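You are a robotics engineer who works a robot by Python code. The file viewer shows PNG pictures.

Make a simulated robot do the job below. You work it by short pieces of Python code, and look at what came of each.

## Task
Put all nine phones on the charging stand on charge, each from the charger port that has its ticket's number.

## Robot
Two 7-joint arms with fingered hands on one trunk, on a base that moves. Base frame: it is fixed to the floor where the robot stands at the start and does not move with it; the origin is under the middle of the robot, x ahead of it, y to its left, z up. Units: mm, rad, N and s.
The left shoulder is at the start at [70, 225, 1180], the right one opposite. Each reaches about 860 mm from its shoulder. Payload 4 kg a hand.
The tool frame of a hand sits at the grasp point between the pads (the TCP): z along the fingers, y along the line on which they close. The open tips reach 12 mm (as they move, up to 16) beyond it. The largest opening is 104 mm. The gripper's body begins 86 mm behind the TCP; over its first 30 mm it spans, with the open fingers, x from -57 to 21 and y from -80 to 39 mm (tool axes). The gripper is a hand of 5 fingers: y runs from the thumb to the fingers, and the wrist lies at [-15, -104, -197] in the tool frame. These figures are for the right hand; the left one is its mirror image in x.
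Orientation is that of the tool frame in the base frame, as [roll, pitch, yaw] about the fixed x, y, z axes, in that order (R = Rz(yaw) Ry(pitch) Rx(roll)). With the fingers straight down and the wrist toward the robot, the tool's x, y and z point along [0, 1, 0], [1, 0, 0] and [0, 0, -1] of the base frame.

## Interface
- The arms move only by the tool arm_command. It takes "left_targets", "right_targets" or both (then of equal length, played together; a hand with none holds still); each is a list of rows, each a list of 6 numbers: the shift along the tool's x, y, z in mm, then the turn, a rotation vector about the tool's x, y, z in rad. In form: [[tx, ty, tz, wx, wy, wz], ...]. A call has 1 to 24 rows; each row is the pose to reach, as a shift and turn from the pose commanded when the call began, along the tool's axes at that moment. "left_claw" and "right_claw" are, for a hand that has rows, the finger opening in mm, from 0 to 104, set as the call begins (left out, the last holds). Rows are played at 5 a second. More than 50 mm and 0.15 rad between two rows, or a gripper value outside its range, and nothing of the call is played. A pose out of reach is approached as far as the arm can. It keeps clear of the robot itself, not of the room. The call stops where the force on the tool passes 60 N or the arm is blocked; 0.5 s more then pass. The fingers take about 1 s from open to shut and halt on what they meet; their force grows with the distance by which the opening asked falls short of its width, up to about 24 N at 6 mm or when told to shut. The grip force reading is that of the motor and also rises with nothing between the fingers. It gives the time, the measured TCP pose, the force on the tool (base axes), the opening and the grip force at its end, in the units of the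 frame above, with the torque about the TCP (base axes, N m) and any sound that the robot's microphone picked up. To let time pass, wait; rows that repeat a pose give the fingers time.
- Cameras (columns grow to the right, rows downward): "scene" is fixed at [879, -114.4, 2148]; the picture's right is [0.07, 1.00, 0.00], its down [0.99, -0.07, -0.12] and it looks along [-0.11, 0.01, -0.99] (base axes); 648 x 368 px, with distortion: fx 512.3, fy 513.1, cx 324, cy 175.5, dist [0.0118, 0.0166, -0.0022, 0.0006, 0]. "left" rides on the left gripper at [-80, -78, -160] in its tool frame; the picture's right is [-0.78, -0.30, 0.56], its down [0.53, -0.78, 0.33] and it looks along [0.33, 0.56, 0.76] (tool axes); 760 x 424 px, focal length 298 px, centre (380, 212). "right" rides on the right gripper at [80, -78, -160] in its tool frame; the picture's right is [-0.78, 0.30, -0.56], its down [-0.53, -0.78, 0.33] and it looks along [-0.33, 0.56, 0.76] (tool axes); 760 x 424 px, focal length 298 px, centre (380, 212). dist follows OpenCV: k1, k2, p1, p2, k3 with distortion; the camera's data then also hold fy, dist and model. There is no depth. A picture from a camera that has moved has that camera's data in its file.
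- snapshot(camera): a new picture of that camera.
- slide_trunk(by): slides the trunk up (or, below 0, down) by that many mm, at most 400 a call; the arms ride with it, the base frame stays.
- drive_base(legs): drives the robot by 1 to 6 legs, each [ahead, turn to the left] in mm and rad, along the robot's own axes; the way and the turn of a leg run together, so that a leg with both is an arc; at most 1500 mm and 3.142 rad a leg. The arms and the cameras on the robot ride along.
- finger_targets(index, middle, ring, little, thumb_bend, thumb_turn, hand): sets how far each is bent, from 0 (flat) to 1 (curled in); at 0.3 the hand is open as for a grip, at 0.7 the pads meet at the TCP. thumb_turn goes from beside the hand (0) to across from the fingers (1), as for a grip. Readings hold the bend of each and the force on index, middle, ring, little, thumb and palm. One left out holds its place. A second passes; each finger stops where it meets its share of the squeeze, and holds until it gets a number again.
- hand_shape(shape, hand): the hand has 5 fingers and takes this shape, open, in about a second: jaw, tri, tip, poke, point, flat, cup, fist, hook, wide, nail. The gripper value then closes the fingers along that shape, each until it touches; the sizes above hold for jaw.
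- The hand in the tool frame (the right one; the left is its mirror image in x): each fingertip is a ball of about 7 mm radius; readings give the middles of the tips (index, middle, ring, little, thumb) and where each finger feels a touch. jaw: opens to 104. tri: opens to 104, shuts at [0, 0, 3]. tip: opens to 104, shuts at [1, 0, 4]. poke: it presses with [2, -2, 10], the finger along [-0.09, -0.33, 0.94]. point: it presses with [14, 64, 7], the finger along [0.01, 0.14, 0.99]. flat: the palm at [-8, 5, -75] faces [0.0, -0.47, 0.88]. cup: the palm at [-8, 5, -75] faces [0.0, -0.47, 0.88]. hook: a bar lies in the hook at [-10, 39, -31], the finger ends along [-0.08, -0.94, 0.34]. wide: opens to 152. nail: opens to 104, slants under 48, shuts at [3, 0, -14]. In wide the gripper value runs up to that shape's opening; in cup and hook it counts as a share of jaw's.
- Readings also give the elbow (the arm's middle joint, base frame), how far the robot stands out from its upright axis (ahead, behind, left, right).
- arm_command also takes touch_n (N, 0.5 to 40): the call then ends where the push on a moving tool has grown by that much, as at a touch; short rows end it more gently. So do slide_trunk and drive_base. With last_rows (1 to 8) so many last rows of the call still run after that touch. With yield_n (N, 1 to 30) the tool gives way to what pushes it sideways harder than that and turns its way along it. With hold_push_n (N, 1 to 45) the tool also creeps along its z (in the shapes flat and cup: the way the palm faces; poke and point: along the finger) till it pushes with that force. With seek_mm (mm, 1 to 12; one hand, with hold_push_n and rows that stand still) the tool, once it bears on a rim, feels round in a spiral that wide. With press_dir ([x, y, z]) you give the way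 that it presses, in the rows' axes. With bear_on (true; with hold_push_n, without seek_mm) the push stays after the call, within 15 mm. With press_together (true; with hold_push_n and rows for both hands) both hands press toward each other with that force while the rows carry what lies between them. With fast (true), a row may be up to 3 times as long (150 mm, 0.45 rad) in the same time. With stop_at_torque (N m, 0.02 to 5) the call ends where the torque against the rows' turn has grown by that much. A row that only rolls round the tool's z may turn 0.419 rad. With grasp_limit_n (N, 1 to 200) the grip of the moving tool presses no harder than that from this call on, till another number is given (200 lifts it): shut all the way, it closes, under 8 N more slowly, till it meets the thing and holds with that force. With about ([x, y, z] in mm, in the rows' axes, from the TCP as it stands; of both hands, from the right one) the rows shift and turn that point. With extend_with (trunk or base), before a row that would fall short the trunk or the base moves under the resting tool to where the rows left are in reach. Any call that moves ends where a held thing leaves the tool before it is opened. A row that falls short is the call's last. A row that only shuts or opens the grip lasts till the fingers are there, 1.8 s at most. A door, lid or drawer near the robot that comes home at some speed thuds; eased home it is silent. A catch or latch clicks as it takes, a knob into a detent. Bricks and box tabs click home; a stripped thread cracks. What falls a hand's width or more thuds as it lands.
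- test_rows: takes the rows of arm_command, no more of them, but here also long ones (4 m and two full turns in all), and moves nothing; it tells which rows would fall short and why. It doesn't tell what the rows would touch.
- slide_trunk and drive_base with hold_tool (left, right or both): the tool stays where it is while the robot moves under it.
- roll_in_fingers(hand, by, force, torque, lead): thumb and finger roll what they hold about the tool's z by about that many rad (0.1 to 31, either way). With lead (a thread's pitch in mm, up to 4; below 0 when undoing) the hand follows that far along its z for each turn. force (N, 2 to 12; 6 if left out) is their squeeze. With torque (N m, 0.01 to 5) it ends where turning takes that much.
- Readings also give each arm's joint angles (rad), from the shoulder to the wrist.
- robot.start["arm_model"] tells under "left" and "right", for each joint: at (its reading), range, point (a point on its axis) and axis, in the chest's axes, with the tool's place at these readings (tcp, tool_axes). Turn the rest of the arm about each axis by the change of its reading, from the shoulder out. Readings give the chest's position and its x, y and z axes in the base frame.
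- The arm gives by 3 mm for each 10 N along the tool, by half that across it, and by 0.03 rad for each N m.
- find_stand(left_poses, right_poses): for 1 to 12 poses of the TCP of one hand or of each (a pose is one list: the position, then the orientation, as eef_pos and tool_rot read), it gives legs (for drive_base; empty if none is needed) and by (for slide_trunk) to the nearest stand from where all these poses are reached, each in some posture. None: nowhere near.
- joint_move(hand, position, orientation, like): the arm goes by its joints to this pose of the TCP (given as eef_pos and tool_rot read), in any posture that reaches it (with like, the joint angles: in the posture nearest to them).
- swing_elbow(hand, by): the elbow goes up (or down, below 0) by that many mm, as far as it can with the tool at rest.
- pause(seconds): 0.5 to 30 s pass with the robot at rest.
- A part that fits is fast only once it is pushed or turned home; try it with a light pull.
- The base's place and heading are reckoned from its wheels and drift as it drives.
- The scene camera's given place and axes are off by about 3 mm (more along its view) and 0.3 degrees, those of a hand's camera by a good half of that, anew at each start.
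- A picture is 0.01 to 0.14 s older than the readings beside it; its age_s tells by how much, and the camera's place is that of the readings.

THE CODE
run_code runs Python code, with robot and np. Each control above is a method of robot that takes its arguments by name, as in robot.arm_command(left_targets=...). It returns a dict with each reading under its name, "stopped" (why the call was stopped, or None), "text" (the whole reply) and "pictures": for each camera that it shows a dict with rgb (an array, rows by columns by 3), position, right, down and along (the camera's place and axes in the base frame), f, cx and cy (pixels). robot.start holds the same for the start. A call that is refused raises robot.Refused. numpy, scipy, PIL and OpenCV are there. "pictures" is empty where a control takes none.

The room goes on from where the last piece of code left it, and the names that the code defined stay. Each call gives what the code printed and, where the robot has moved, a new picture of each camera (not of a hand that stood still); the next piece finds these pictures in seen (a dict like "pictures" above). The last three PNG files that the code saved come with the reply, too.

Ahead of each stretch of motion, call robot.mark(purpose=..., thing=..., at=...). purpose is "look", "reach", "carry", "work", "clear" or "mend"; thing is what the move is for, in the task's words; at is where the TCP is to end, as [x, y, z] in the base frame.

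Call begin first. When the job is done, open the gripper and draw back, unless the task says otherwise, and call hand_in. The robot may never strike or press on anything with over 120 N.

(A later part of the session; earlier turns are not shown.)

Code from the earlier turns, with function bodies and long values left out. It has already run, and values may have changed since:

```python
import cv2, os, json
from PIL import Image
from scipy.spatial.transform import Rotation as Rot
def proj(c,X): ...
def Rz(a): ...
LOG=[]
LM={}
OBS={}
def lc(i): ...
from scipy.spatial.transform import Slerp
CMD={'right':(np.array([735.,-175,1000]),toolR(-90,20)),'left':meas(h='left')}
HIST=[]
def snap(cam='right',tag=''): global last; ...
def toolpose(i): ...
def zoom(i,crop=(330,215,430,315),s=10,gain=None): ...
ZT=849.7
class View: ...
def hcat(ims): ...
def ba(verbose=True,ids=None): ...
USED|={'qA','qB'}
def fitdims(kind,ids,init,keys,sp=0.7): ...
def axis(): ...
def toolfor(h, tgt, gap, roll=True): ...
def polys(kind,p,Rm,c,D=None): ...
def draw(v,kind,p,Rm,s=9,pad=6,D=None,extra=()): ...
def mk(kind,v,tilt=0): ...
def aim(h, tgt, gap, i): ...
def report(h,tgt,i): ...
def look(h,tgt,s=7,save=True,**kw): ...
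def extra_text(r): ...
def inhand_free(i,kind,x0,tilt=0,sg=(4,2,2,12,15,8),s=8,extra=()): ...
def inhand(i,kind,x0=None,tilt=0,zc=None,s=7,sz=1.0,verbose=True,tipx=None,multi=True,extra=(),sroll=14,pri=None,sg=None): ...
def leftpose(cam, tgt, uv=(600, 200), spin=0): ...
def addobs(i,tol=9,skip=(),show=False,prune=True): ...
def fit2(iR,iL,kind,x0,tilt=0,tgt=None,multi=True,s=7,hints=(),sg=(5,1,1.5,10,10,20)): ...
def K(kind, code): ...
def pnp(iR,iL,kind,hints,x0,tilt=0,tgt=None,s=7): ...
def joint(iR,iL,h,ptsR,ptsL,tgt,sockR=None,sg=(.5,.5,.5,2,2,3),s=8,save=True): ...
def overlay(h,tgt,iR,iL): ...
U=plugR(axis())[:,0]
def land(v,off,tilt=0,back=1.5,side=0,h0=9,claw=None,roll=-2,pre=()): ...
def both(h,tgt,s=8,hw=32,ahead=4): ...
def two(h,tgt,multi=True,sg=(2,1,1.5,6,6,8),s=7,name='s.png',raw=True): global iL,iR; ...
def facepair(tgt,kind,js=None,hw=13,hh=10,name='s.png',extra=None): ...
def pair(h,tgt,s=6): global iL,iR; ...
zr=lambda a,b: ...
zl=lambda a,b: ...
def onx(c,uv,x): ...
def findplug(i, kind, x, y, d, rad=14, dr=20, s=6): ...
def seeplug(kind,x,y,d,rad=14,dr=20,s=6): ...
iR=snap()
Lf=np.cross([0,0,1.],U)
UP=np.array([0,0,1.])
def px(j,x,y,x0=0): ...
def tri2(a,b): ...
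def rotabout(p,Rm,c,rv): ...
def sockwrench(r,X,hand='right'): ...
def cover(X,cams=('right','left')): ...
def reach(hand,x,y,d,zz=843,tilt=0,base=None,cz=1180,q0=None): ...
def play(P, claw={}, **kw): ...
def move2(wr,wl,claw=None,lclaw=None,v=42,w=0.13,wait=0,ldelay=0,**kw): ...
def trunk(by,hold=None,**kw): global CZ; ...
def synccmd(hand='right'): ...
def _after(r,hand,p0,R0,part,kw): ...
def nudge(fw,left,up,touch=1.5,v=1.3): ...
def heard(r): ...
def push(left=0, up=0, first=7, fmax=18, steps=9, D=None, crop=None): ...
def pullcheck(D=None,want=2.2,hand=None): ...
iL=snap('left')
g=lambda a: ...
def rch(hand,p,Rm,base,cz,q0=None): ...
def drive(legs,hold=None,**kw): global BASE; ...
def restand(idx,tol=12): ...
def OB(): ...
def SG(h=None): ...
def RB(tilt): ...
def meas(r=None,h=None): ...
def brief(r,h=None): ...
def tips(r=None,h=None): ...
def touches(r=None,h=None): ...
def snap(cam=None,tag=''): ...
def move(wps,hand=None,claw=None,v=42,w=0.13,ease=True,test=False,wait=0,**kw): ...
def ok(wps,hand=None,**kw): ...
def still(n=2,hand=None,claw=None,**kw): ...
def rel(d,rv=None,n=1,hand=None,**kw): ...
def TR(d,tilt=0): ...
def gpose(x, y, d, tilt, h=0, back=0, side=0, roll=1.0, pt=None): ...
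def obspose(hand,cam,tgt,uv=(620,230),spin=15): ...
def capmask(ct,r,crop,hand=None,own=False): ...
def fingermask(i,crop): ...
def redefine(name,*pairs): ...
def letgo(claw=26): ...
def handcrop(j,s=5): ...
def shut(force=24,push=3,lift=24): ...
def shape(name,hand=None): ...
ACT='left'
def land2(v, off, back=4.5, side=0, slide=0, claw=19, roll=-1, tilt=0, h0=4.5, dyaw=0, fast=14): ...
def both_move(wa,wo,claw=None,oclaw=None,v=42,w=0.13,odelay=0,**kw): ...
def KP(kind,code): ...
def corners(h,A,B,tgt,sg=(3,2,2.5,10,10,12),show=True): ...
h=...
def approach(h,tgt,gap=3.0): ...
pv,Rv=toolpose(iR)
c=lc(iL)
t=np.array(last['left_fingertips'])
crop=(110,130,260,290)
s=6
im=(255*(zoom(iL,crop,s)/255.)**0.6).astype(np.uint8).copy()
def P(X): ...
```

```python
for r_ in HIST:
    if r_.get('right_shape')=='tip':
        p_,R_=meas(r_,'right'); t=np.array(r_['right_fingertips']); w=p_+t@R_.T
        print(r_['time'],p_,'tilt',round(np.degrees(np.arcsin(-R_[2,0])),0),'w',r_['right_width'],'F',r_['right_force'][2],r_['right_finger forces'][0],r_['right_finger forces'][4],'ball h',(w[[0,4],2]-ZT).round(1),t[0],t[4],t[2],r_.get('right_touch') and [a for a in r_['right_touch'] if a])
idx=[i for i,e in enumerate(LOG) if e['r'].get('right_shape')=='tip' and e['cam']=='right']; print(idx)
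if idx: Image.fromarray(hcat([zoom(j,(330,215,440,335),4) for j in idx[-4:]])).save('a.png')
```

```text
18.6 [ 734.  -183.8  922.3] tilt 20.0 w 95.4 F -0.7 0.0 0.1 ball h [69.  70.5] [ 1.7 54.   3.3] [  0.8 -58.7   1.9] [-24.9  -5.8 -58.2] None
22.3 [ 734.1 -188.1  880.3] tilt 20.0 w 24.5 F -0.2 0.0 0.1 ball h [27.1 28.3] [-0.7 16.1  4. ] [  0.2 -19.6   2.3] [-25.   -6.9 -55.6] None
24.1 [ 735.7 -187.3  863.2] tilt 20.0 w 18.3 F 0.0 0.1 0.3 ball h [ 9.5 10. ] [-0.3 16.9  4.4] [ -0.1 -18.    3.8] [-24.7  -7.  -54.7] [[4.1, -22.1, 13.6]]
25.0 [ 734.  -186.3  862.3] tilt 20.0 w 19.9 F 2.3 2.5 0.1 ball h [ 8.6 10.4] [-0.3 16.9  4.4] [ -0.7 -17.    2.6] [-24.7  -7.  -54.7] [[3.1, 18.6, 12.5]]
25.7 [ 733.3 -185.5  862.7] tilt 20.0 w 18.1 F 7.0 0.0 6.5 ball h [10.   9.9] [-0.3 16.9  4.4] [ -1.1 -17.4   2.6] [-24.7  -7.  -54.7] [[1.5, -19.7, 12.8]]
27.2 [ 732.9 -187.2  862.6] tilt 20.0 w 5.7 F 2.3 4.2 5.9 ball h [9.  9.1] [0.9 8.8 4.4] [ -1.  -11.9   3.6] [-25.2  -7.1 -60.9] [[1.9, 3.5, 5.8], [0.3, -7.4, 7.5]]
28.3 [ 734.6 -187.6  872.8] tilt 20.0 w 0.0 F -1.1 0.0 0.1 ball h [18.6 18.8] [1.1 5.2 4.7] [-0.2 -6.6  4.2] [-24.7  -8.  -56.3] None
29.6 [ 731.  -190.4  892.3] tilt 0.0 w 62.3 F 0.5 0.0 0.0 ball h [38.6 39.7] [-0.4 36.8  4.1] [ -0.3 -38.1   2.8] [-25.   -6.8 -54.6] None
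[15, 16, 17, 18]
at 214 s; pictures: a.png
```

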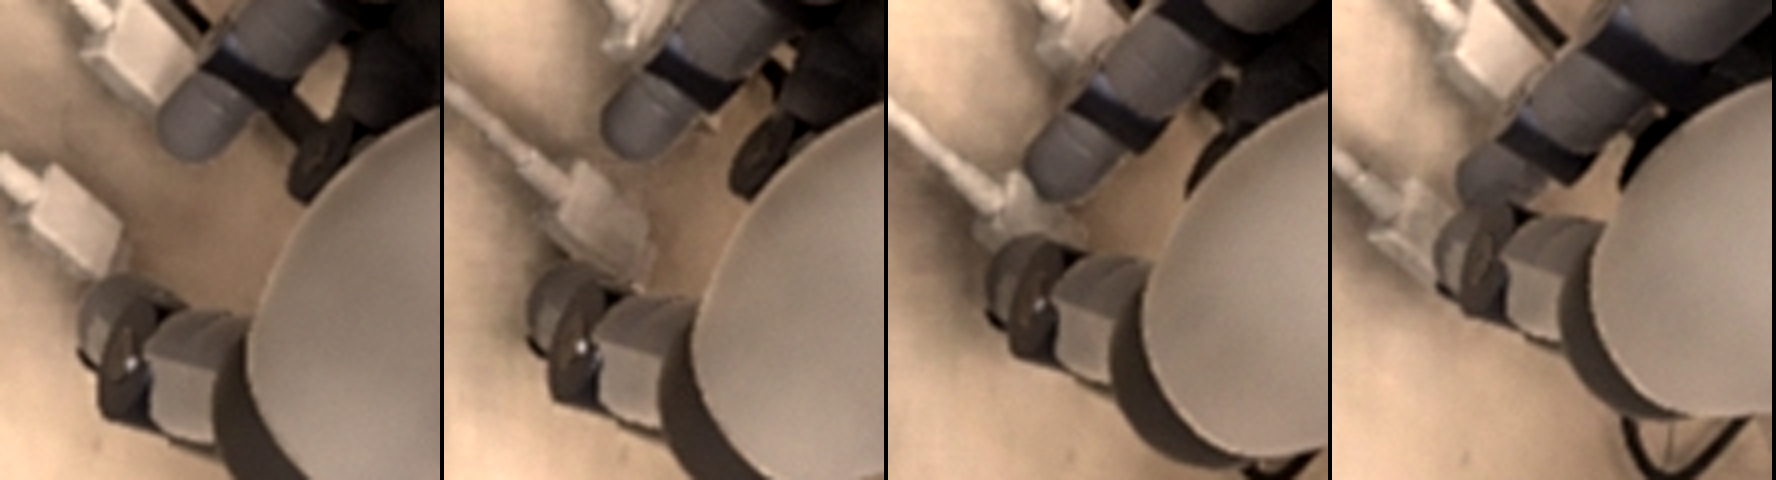

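```python
pullcheck(); ia=snap(OB()); letgo(19); USED.add('s2') if isinstance(USED,set) else USED.append('s2')
p0,R0=CMD['left']; ACT='right'
def mid(Ra,Rb,f): return Slerp([0,1],Rot.from_matrix([Ra,Rb]))(f).as_matrix()
po,Ro=obspose('left',(705,118,1115),LM['p4']+[-16,0,0]); print(po)
wo=[(p0+[-4,0,24],R0),(p0+[-10,25,90],mid(R0,Ro,.25)),(po,Ro)]
pg,Rg=gpose(772,-160,-63,26,h=30,back=7,roll=0); pr,Rr=CMD['right']
wa=[(np.array([790,-110,985.]),mid(Rr,Rg,.6)),(pg+[0,0,30],Rg),(pg,Rg)]
THING="phone 4's white cable, A plug to port 4"; DEST=[915,50,985]
robot.mark(purpose='reach',thing="phone 4's white cable, A plug",at=pg.round(0).tolist())
if ok(wa) and ok(wo,'left'):
    r=both_move(wa,wo,claw=24)
    WHITE=True; v,off,i=seeplug('A',772,-160,-63); print(last['right_joint angles'],last['right_elbow'])
```

```text
l t 215.1  pos [826.8, 74.1, 893.6] F [-2.1, 0.4, 0.0] w 6.7 ff 22.8 22.7
l t 215.8  pos [825.4, 75.2, 893.1] F [0.8, 1.0, 0.9] w 6.7 ff 22.9 22.7
l t 216.5  pos [824.3, 75.6, 893.0] F [6.8, 1.2, 0.7] w 6.7 ff 22.8 23.3
pull 6.8 tips x -4.3 -2.4 []
l t 218.6  pos [824.0, 76.3, 892.7] F [0.6, -0.1, -0.1] w 18.9 ff 0.1 0.0
[ 895.03  160.9  1103.5 ]
r t 222.6  pos [770.7, -160.5, 877.3] F [0.2, 0.2, -0.4] w 24.4 ff 0.0 0.1
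l t 222.6  pos [895.5, 163.3, 1099.7] F [0.4, -0.4, 0.6] w 18.8 ff 0.0 0.0
plug [ 774.61 -161.78  -63.33] in tool [ 7.3  1.7 22.2] hand dir -63.0 off [-0.37 -0.98  1.16] 4
[0.602, 0.981, -1.45, 1.944, -0.065, -1.101, 1.014] [547.6, -404.9, 1199.2]
at 223 s; pictures: scene, right, left, s.png
```

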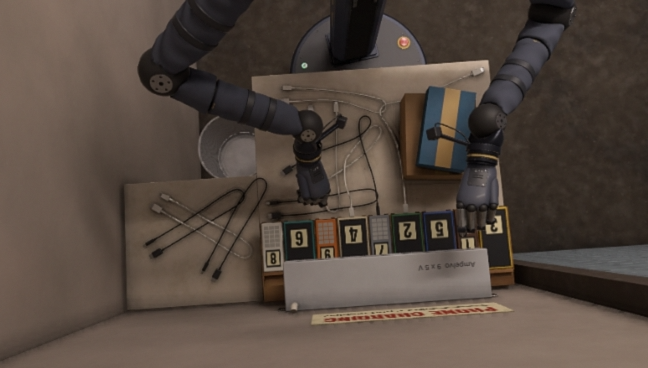

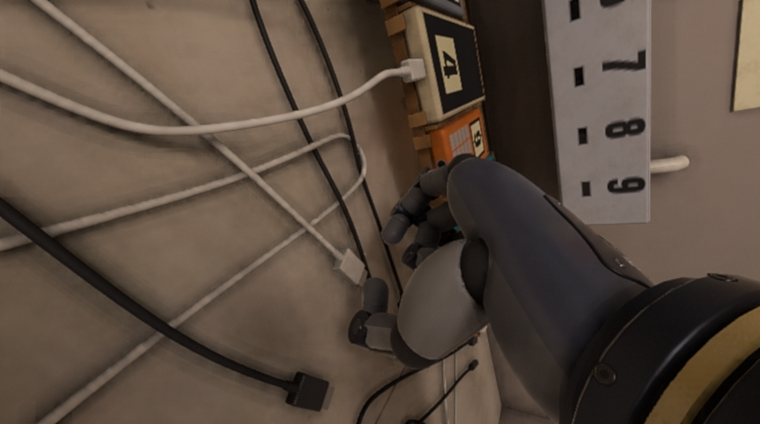

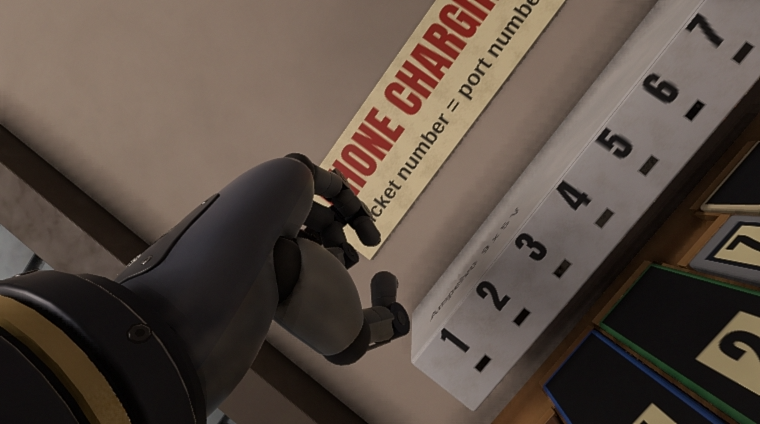

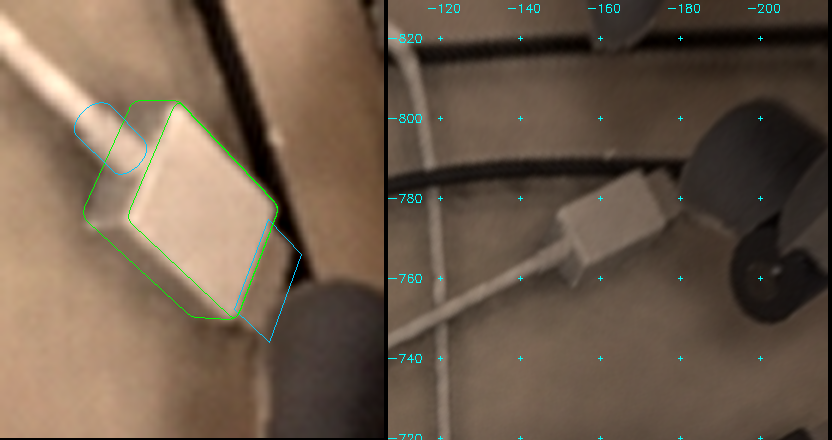

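```python
land2(v,off,back=4.2,side=-4,slide=-19,claw=21,tilt=26,roll=1.0,h0=6.2,dyaw=-13)
v2,off2,i=seeplug('A',v[0]-17,v[1]-8,v[2]-13,rad=10)
```

```text
r t 224.0  pos [769.0, -165.9, 853.1] F [-0.1, 0.5, 0.0] w 20.7 ff 0.0 0.0
r t 226.2 stopped in row 7 touch pos [755.0, -173.2, 846.4] F [-0.1, 0.5, -0.2] w 21.1 ff 0.3 0.0
tips [  3.   17.9 -14. ] [  2.8 -17.6 -15. ]
touch None
plug [ 756.87 -171.37  -71.27] in tool [-3.   0.8 -6.6] hand dir -76.5 off [ 0.2   0.68 -0.17] 2
at 226 s; pictures: scene, right, s.png
```

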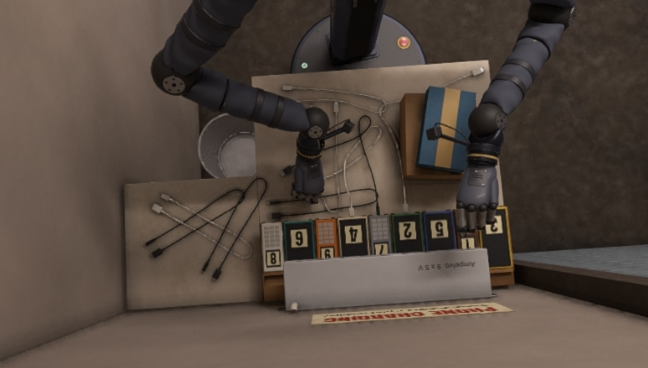

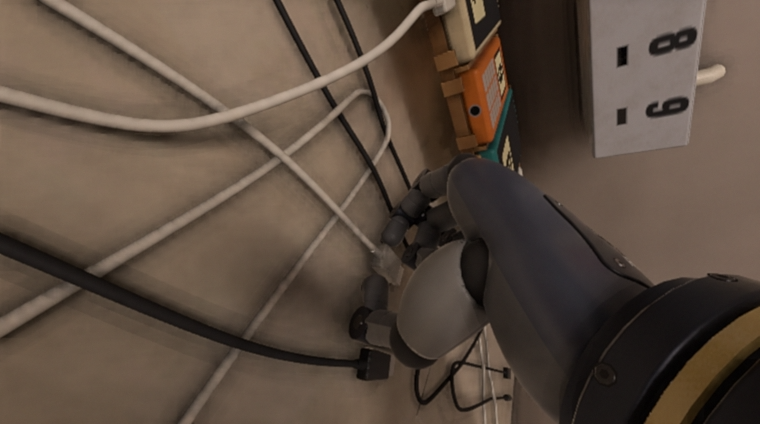

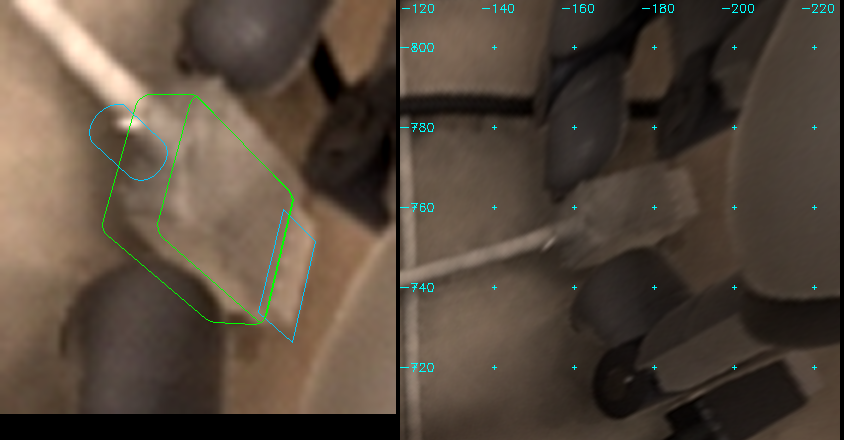

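```python
p0,R0=CMD[ACT]; a=np.radians(-74); dv=np.array([np.cos(a),np.sin(a),0]); lv=np.array([-dv[1],dv[0],0])
r=move([(p0+2.6*dv-1.0*lv+[0,0,0.6],Rz(np.radians(2))@R0)],v=4,ease=False)
dn=(CMD[ACT][1].T@[0,0,-1.]).round(4).tolist()
r=still(3,hold_push_n=3,press_dir=dn); tips(); touches(); i=snap()
Image.fromarray((255*(zoom(i,(335,180,445,345),5)/255.)**.7).astype(np.uint8)).save('s.png')
```

```text
r t 227.0  pos [754.5, -176.5, 846.8] F [0.7, -1.0, 0.0] w 20.9 ff 0.1 0.0
r t 227.9  pos [753.8, -176.0, 845.5] F [-0.3, -1.1, 6.0] w 21.3 ff 3.1 1.7
tips [  4.   16.4 -14. ] [  1.8 -17.2 -14.4]
touch [(0, [6.2, 12.8, -6.6], [764, -164, 849]), (4, [8.6, -14.7, -8.8], [736, -169, 849])]
at 228 s; pictures: scene, right, s.png
```

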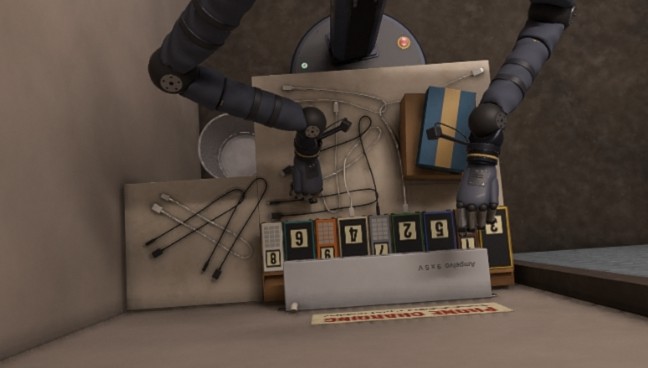

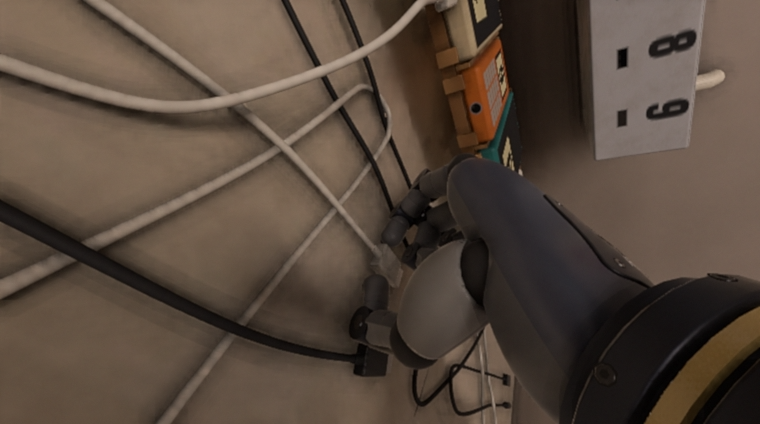

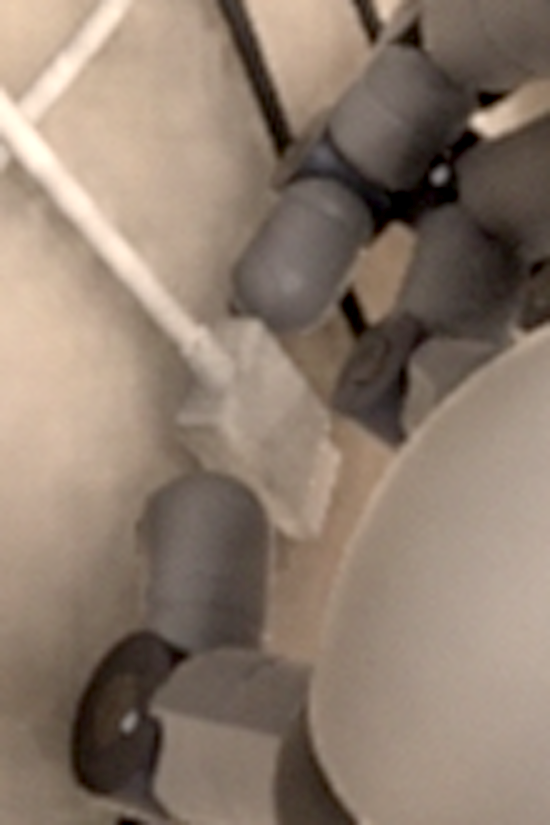

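```python
ic=shut(22,push=4); hA=inhand(ic,'A',tilt=26,x0=[-1.5,0,-8,0,0,0],pri=np.array([-1.5,-0.5,-8,0,0,0]),sg=[2,.6,1.5,6,8,8]); Image.fromarray(hA['im']).save('t.png')
```

```text
r t 228.5  pos [753.5, -175.7, 845.9] F [-0.9, -0.1, 4.1] w 21.3 ff 2.5 1.4
r t 229.4  pos [755.4, -174.9, 846.1] F [0.7, 0.1, 3.2] w 14.2 ff 5.1 3.0
tips [  2.6  12.9 -13.6] [  2.  -15.  -15.9]
r t 230.3  pos [755.1, -174.4, 846.4] F [1.1, 0.4, 5.4] w 11.6 ff 21.7 19.5
tips [  2.6  12.9 -13.6] [  3.3 -14.4 -15.1]
r t 231.5  pos [753.7, -174.7, 868.3] F [0.4, 0.2, 0.3] w 10.4 ff 9.2 9.2
tips [  3.3  11.7 -13.1] [  1.5 -14.4 -15.5]
touch [(0, [1.9, 7.0, -11.7], [758, -166, 878]), (4, [0.9, -8.8, -11.9], [743, -171, 879])]
inhand 180 [-2.29 -0.63 -6.87  0.84 -1.24 -5.71] prior [-1.5 -0.5 -8. ] tip [-20.25  -0.34   2.38] cost 158
at 232 s; pictures: scene, right, s.png, t.png
```

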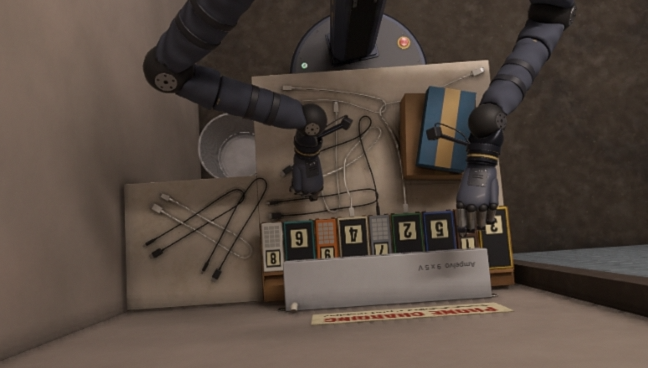

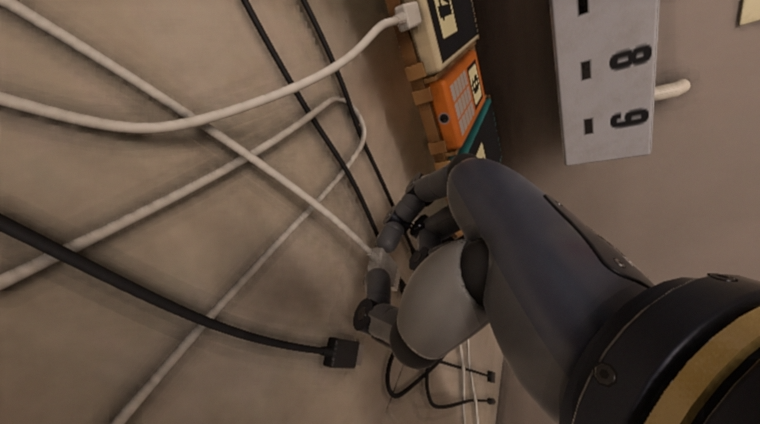

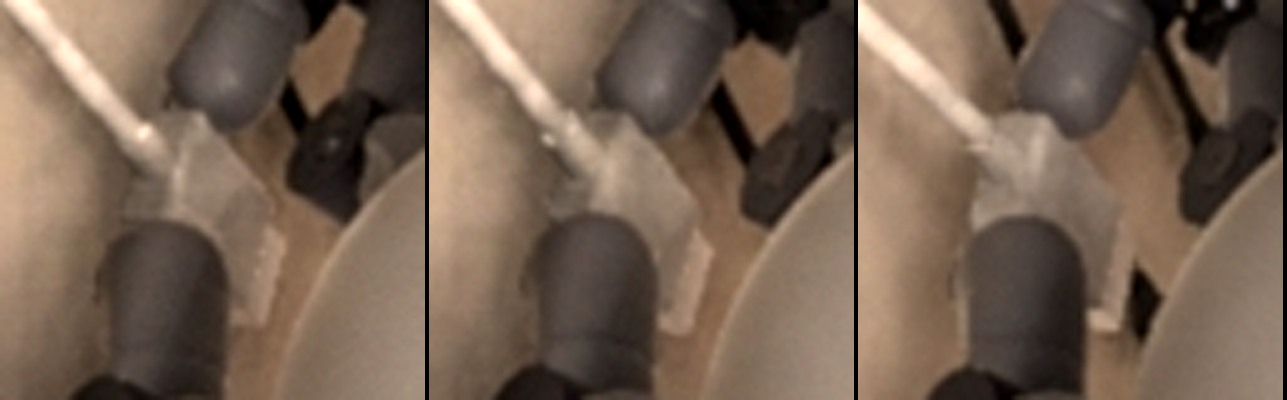

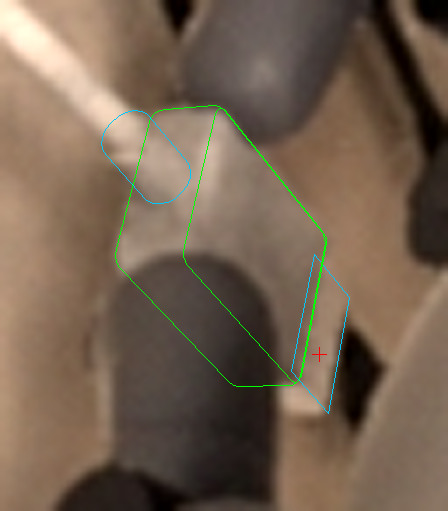

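```python
pt,Rt=toolfor(mk('A',hA['v']*[1,1,1,.5,.5,.5],26),LM['p4'],16); p0,R0=CMD[ACT]; print(pt)
wp=[(p0+[5,10,50],R0),(np.array([800,-60,985.]),TR(-30,26)),(pt+[-30,-8,6],Rt),(pt,Rt)]
robot.mark(purpose='carry',thing=THING,at=pt.round(0).tolist())
if ok(wp):
    r=move(wp,v=34,w=0.11); tips(); touches()
    h=two(hA,LM['p4'],multi=True,sg=(1.5,1,1.5,6,6,8),s=6)
    facepair(LM['p3'],'A',js=(iR,iL),name='f.png')
```

```text
[898.81  51.23 987.33]
r t 235.3  pos [897.3, 51.3, 985.4] F [-1.6, 0.3, 0.0] w 10.2 ff 8.8 8.8
tips [  3.3  11.7 -13.1] [  3.  -14.  -14.5]
touch [(0, [3.6, 7.1, -12.9], [888, 58, 996]), (4, [1.3, -8.7, -13.2], [890, 42, 996])]
fit2 [-2.64 -1.88 -4.71  0.51 -0.8  -3.93] tip [-20.67  -1.7    4.39] cost 923
tip vs socket (in,left,up) [-15.3   0.1  -4.6] roll,pitch-up,yaw [-1.5 -0.2 -0. ]
['t7', 't1', 't3'] 3
at 235 s; pictures: scene, right, s.png, f.png
```

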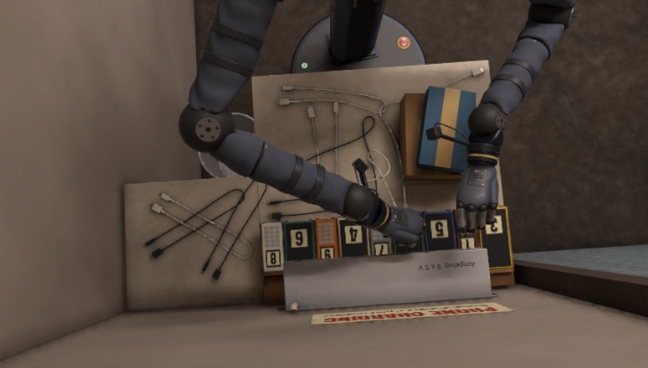

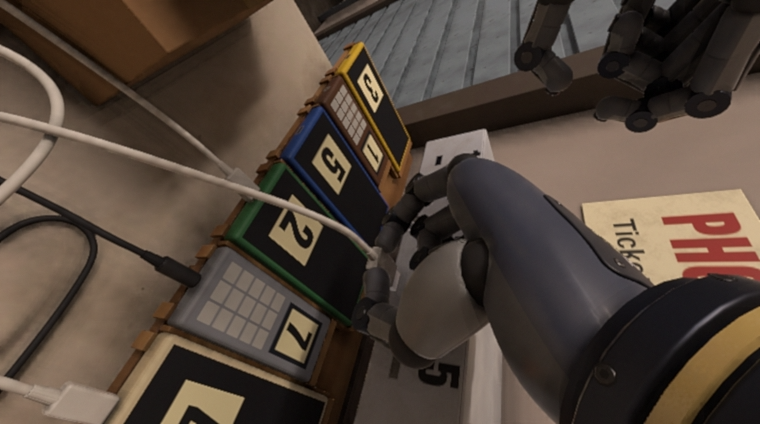

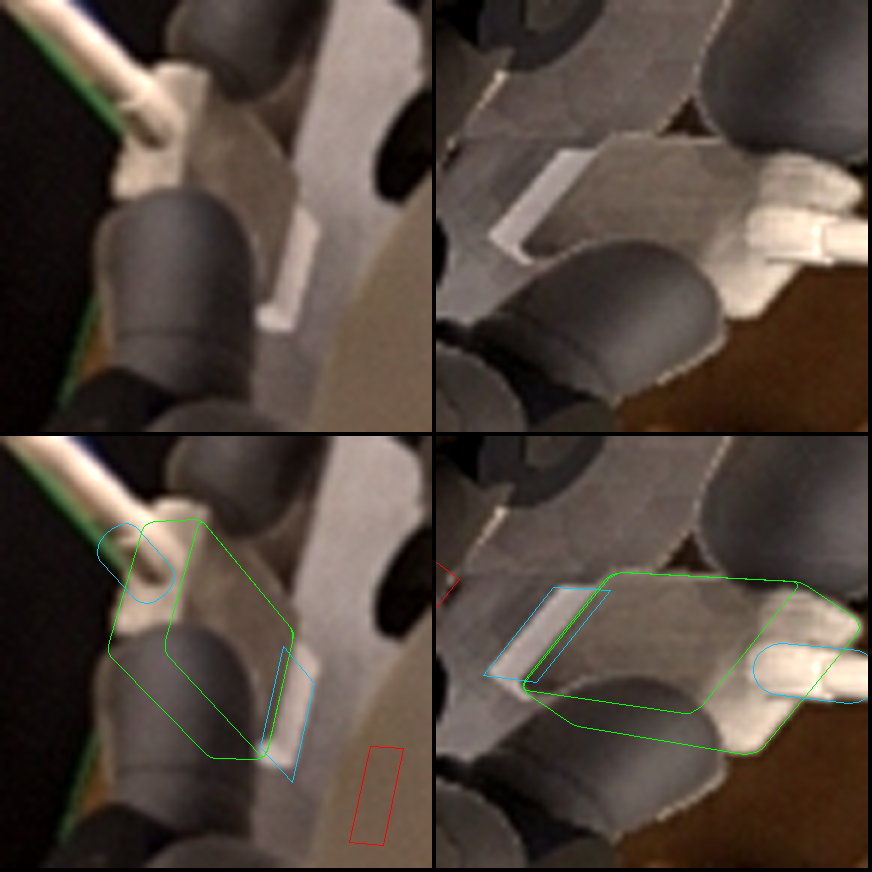

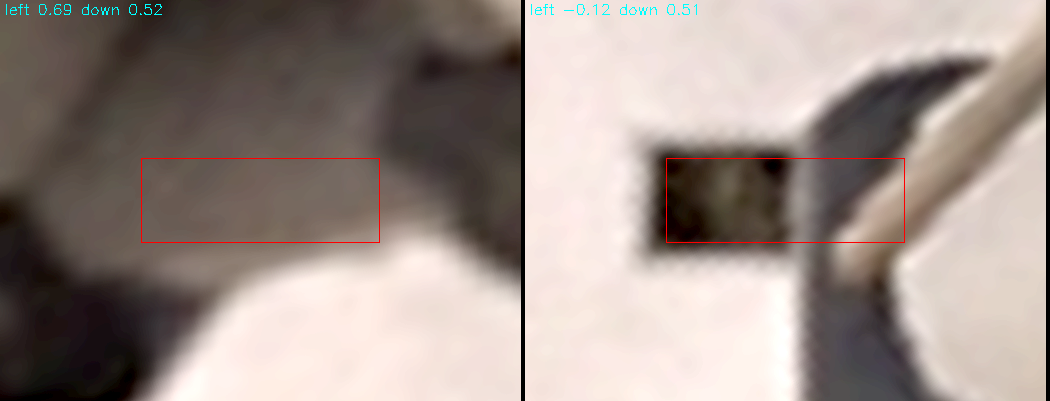

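```python
def look(j,crop=(0,0,760,424),s=2,gam=.7,marks=()):
    im=(255*(zoom(j,crop,s)/255.)**gam).astype(np.uint8).copy()
    for X in marks: cv2.drawMarker(im,tuple(((proj(lc(j),X)-crop[:2]+.5)*s).round().astype(int).tolist()),(255,0,0),cv2.MARKER_CROSS,12,1)
    return im
Image.fromarray(look(iL,(420,20,760,424),3,marks=[LM['p%d'%k] for k in range(1,8)])).save('a.png'); print([k[1] for k in OBS if k[0]==iL])
```

```text
['p1', 'p2', 'p5']
at 235 s; pictures: a.png
```

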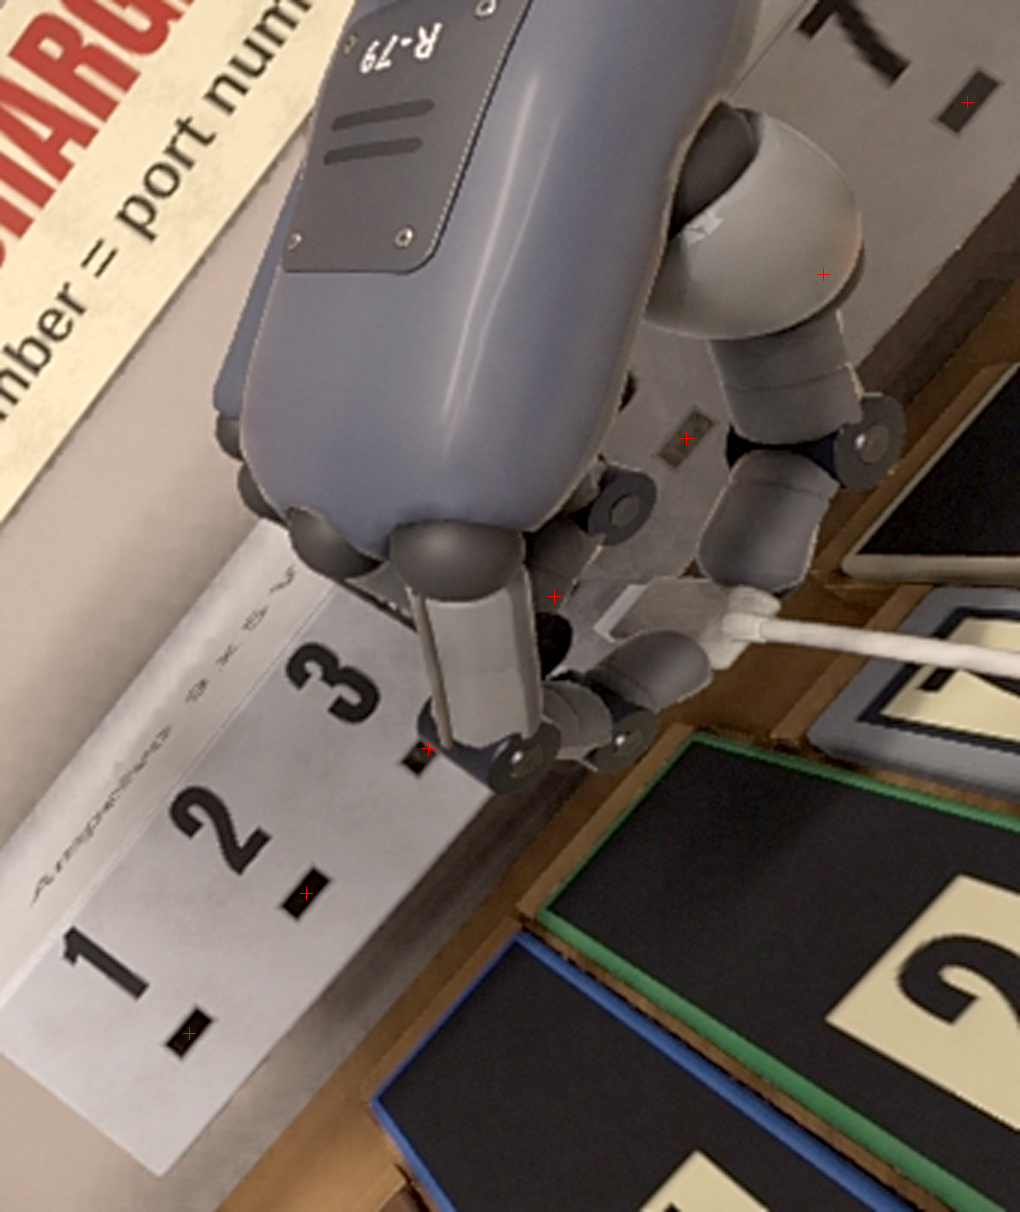

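```python
h=corners(hA,{'RL':(207,72),'RR':(183,190,2),'RRb':(114,195,1.5),'FL':(300,190,1.5),'TL':(320,222),'TR':(293,328)},{'FR':(615,135,1.5),'FL':(522,250),'TL':(490,238),'TR':(562,150),'RRb':(860,188,1.5),'RLb':(755,315,1.5)},LM['p4'])
if abs(h['v'][3:]-hA['v'][3:]).max()<9: approach(h,LM['p4'],3.2); touches()
```

```text
corners [-1.14 -1.23 -7.33  0.29 -3.12 -3.88] tip [-18.78  -1.12   2.5 ] res [[0.8, -1.7], [-0.7, 0.5], [-0.5, 0.1], [-0.2, -1.2], [-1.3, 1.6], [-0.4, 0.4], [-0.2, -0.4], [-0.8, 0.0], [-0.5, 0.3], [-0.6, 0.1], [0.9, -0.8], [0.2, 0.2]]
tip vs socket (in,left,up) [-17.8   0.6  -3.8] roll,pitch-up,yaw [-1.4 -2.5 -0.2]
r t 236.6  pos [913.4, 50.2, 987.7] F [-0.6, -0.5, -1.0] w 10.2 ff 8.9 8.8
tips [  3.3  11.7 -13.1] [  3.  -14.  -14.5]
tool [913.44  51.74 987.44] cmd [913.68  50.65 990.35]
tip vs socket (in,left,up) [-2.9 -0.2 -0.2] roll,pitch-up,yaw [ 0.1 -0.3 -0.1]
touch [(0, [3.8, 7.1, -12.7], [904, 57, 997]), (4, [2.8, -9.6, -12.6], [905, 40, 997])]
at 237 s; pictures: scene, right, o.png, s.png
```

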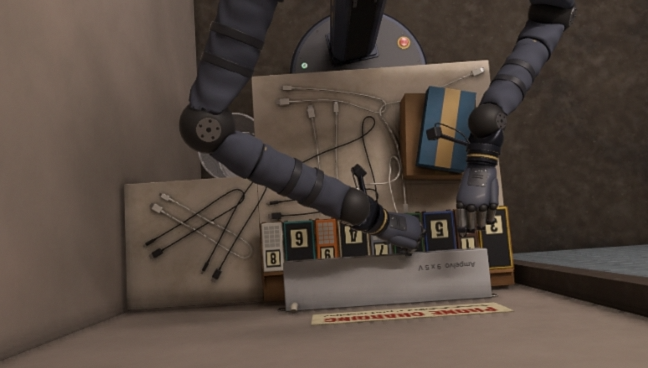

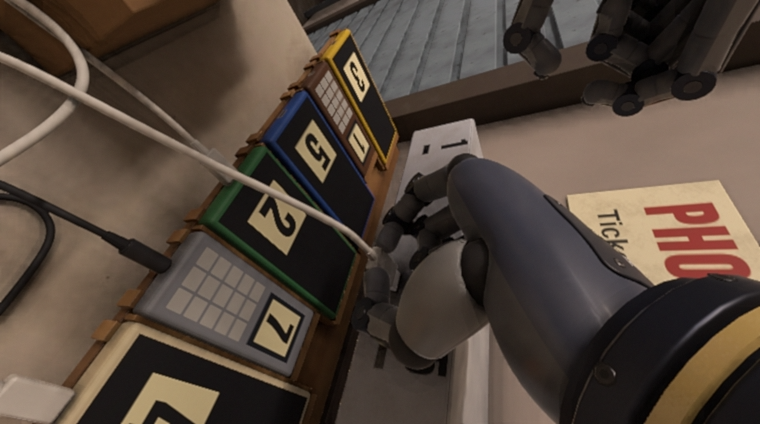

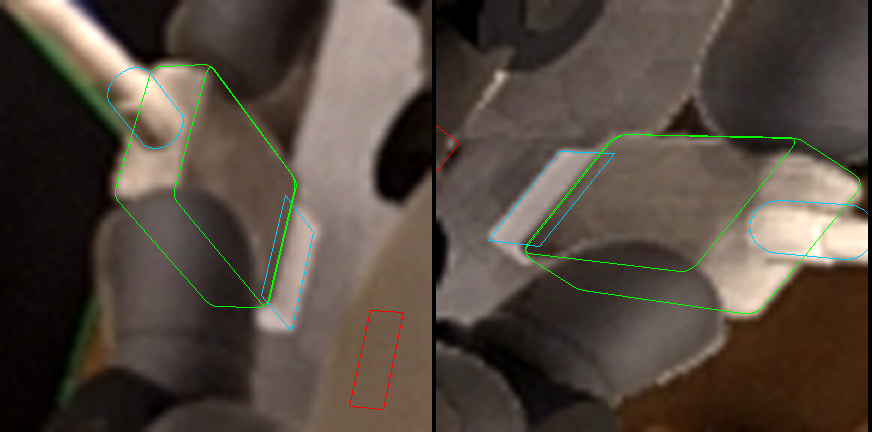

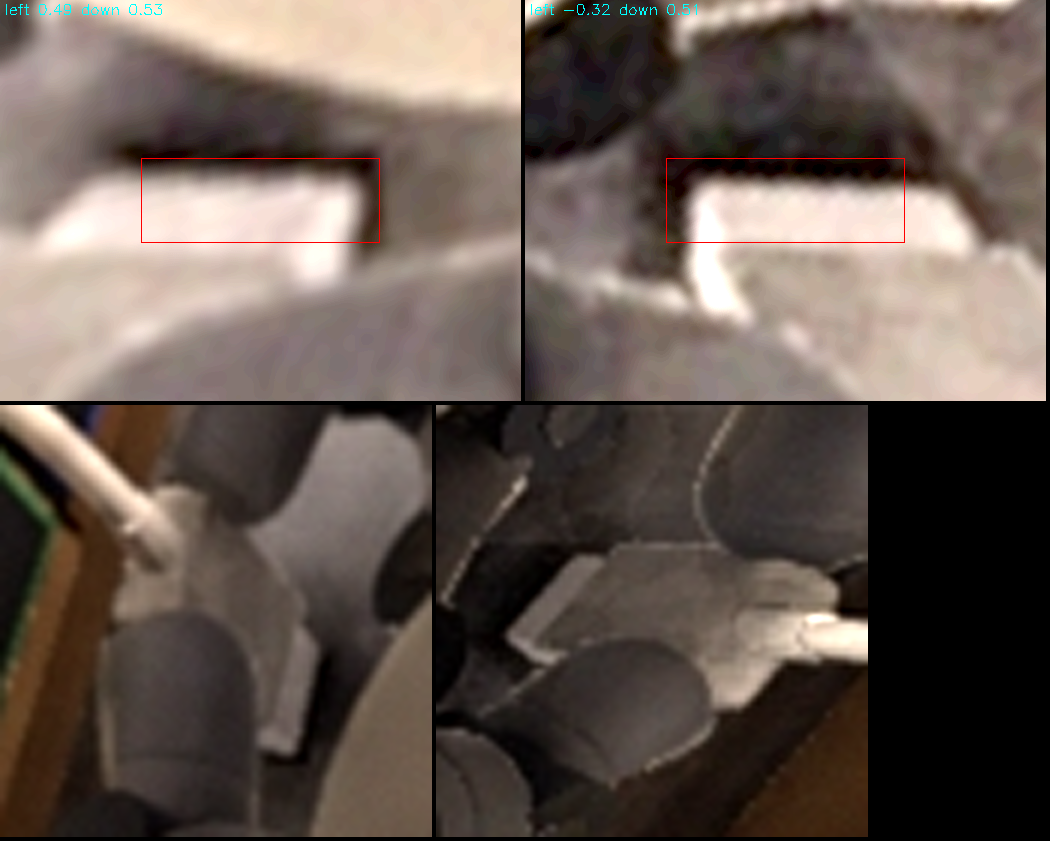

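```python
robot.mark(purpose='work',thing="A plug into port 4",at=(CMD[ACT][0]+13*U).round(0).tolist())
x0=meas()[0]; p0,R0=CMD[ACT]; d=0.6*Lf-0.4*UP
r=move([(p0+d+1*U,R0),(p0+d+12*U,R0)],v=1.4,ease=False,touch_n=3.5); tips(); touches(); print('in',(meas()[0]-x0)@U)
pair(h,LM['p4'])
```

```text
r t 238.8 stopped in row 7 touch pos [917.8, 50.9, 986.5] F [-1.5, -0.5, 0.3] w 10.3 ff 17.0 16.4
tips [  2.9  12.5 -13.9] [  3.  -14.  -14.5]
touch [(0, [1.3, 7.6, -11.1], [911, 58, 996]), (4, [2.3, -8.9, -11.7], [910, 41, 995])]
in 4.395898554818141
tool [917.46  52.44 986.62] cmd [917.8   51.25 989.95]
tip vs socket (in,left,up) [ 1.1  0.6 -1. ] roll,pitch-up,yaw [ 0.2 -0.2 -0.1]
at 239 s; pictures: scene, right, s.png
```

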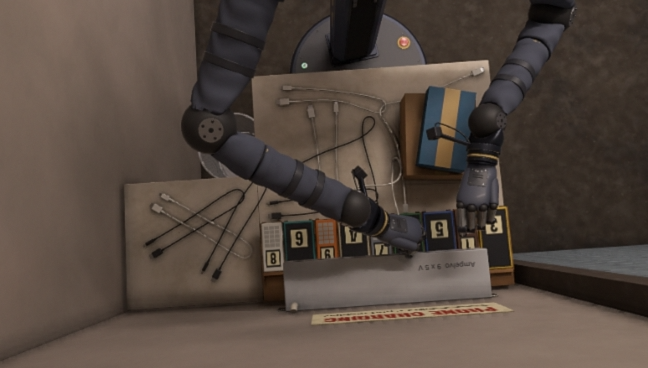

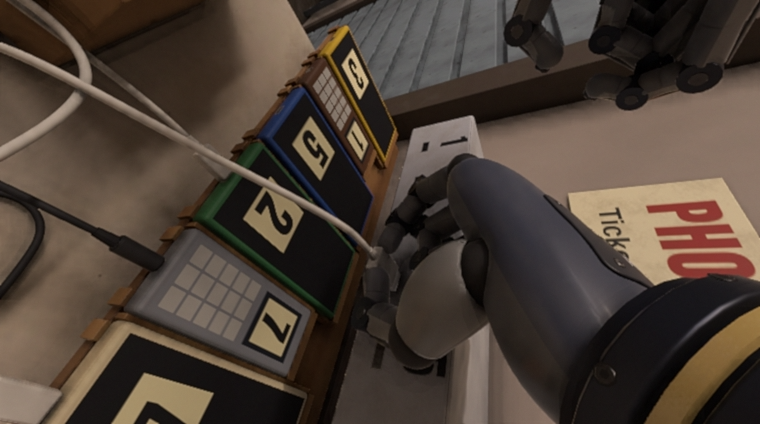

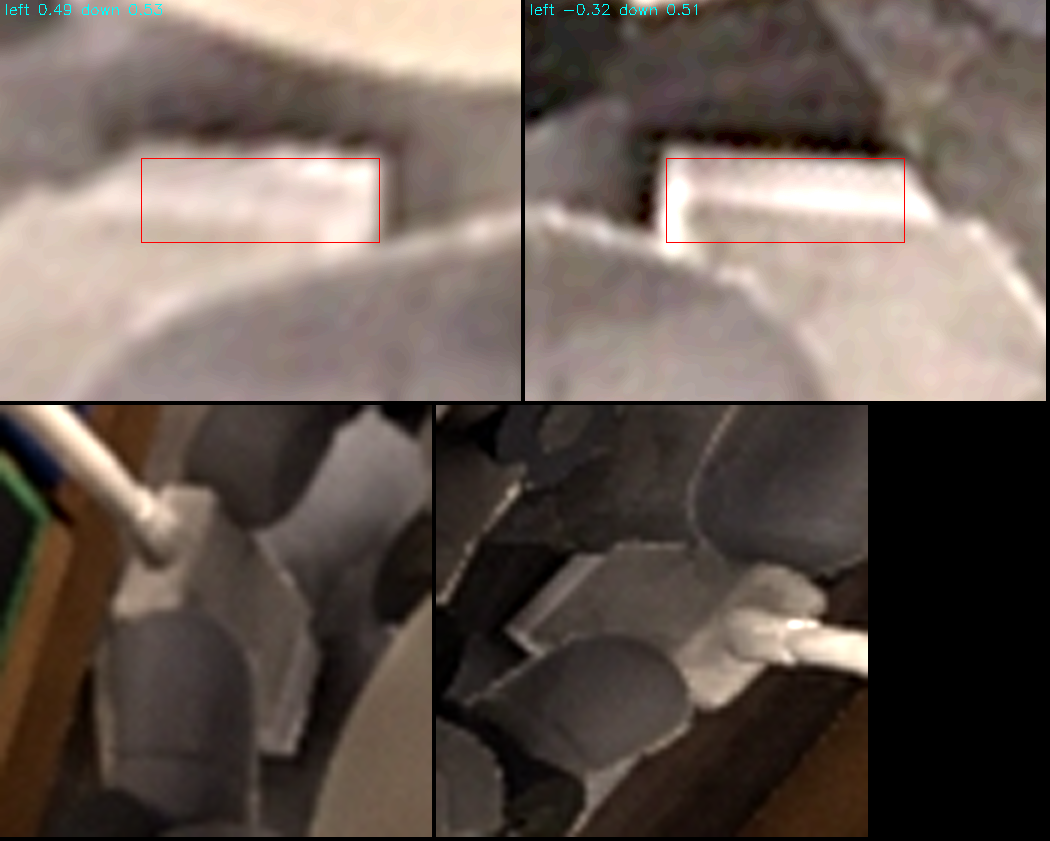

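```python
def push2(fmax=17,steps=9,travel=11,D=None,first=3.0):
    D=U if D is None else D; x0=meas()[0]; c0=CMD[ACT][0]; r=last; PICS=[snap()]; got=False
    for k in range(steps):
        F=np.array(r[ACT+'_force']); fa=-F@D; side=F-(F@D)*D; side=np.sign(side)*np.clip(abs(side)-0.8,0,None)
        if fa>fmax: break
        fw=first if k==0 else float(np.clip((min(fmax+1,fa+7)-fa)*0.33,0.8,2.4)); c=np.clip(side*0.3,-1,1)
        r=rel(fw*D+c); PICS.append(snap()); d=(meas()[0]-x0)@D
        if heard(r): print(heard(r),'in',round(d,1)); got='snap' in heard(r)[0]; break
        if d>travel: break
    print('travel',round((meas()[0]-x0)@D,1)); tips(); touches()
    k=np.unique(np.linspace(0,len(PICS)-1,min(4,len(PICS))).round().astype(int)); Image.fromarray(hcat([handcrop(PICS[j],4) for j in k])).save('t.png')
    return got
got=push2(fmax=16,steps=5,travel=7); pair(h,LM['p4'])
```

```text
r t 239.4  pos [918.2, 50.6, 986.5] F [-4.2, 0.4, -0.8] w 10.0 ff 13.7 12.9
r t 240.0  pos [918.4, 50.1, 986.6] F [-7.7, -1.2, -0.3] w 10.2 ff 20.6 20.9 [20.6, 0.1, 1.3, 0.1, 20.9, 0.0]
r t 240.4  pos [918.8, 50.2, 986.6] F [-9.9, -0.6, 0.5] w 10.2 ff 21.2 21.1 [21.2, 0.0, 2.0, 0.0, 21.1, 0.0]
r t 240.9  pos [920.0, 51.7, 985.8] F [-13.3, -1.8, 1.0] w 10.3 ff 20.7 21.3 [20.7, 0.1, 6.8, 0.0, 21.3, 0.0]
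r t 241.3  pos [920.2, 51.8, 985.8] F [-15.1, -0.8, 0.9] w 10.3 ff 21.0 21.3 [21.0, 0.0, 7.4, 0.1, 21.3, 0.0]
travel 2.4
tips [  4.   12.1 -12.9] [  3.7 -14.3 -15.5]
touch [(0, [2.6, 8.8, -10.0], [913, 60, 994]), (2, [-33.6, 6.8, -39.7], [930, 55, 1037]), (4, [1.0, -7.8, -9.1], [915, 44, 993])]
tool [920.49  52.41 985.84] cmd [928.96  50.73 990.01]
tip vs socket (in,left,up) [ 4.1  0.7 -1.8] roll,pitch-up,yaw [ 0.1 -0.1  0.3]
at 241 s; pictures: scene, right, t.png, s.png
```

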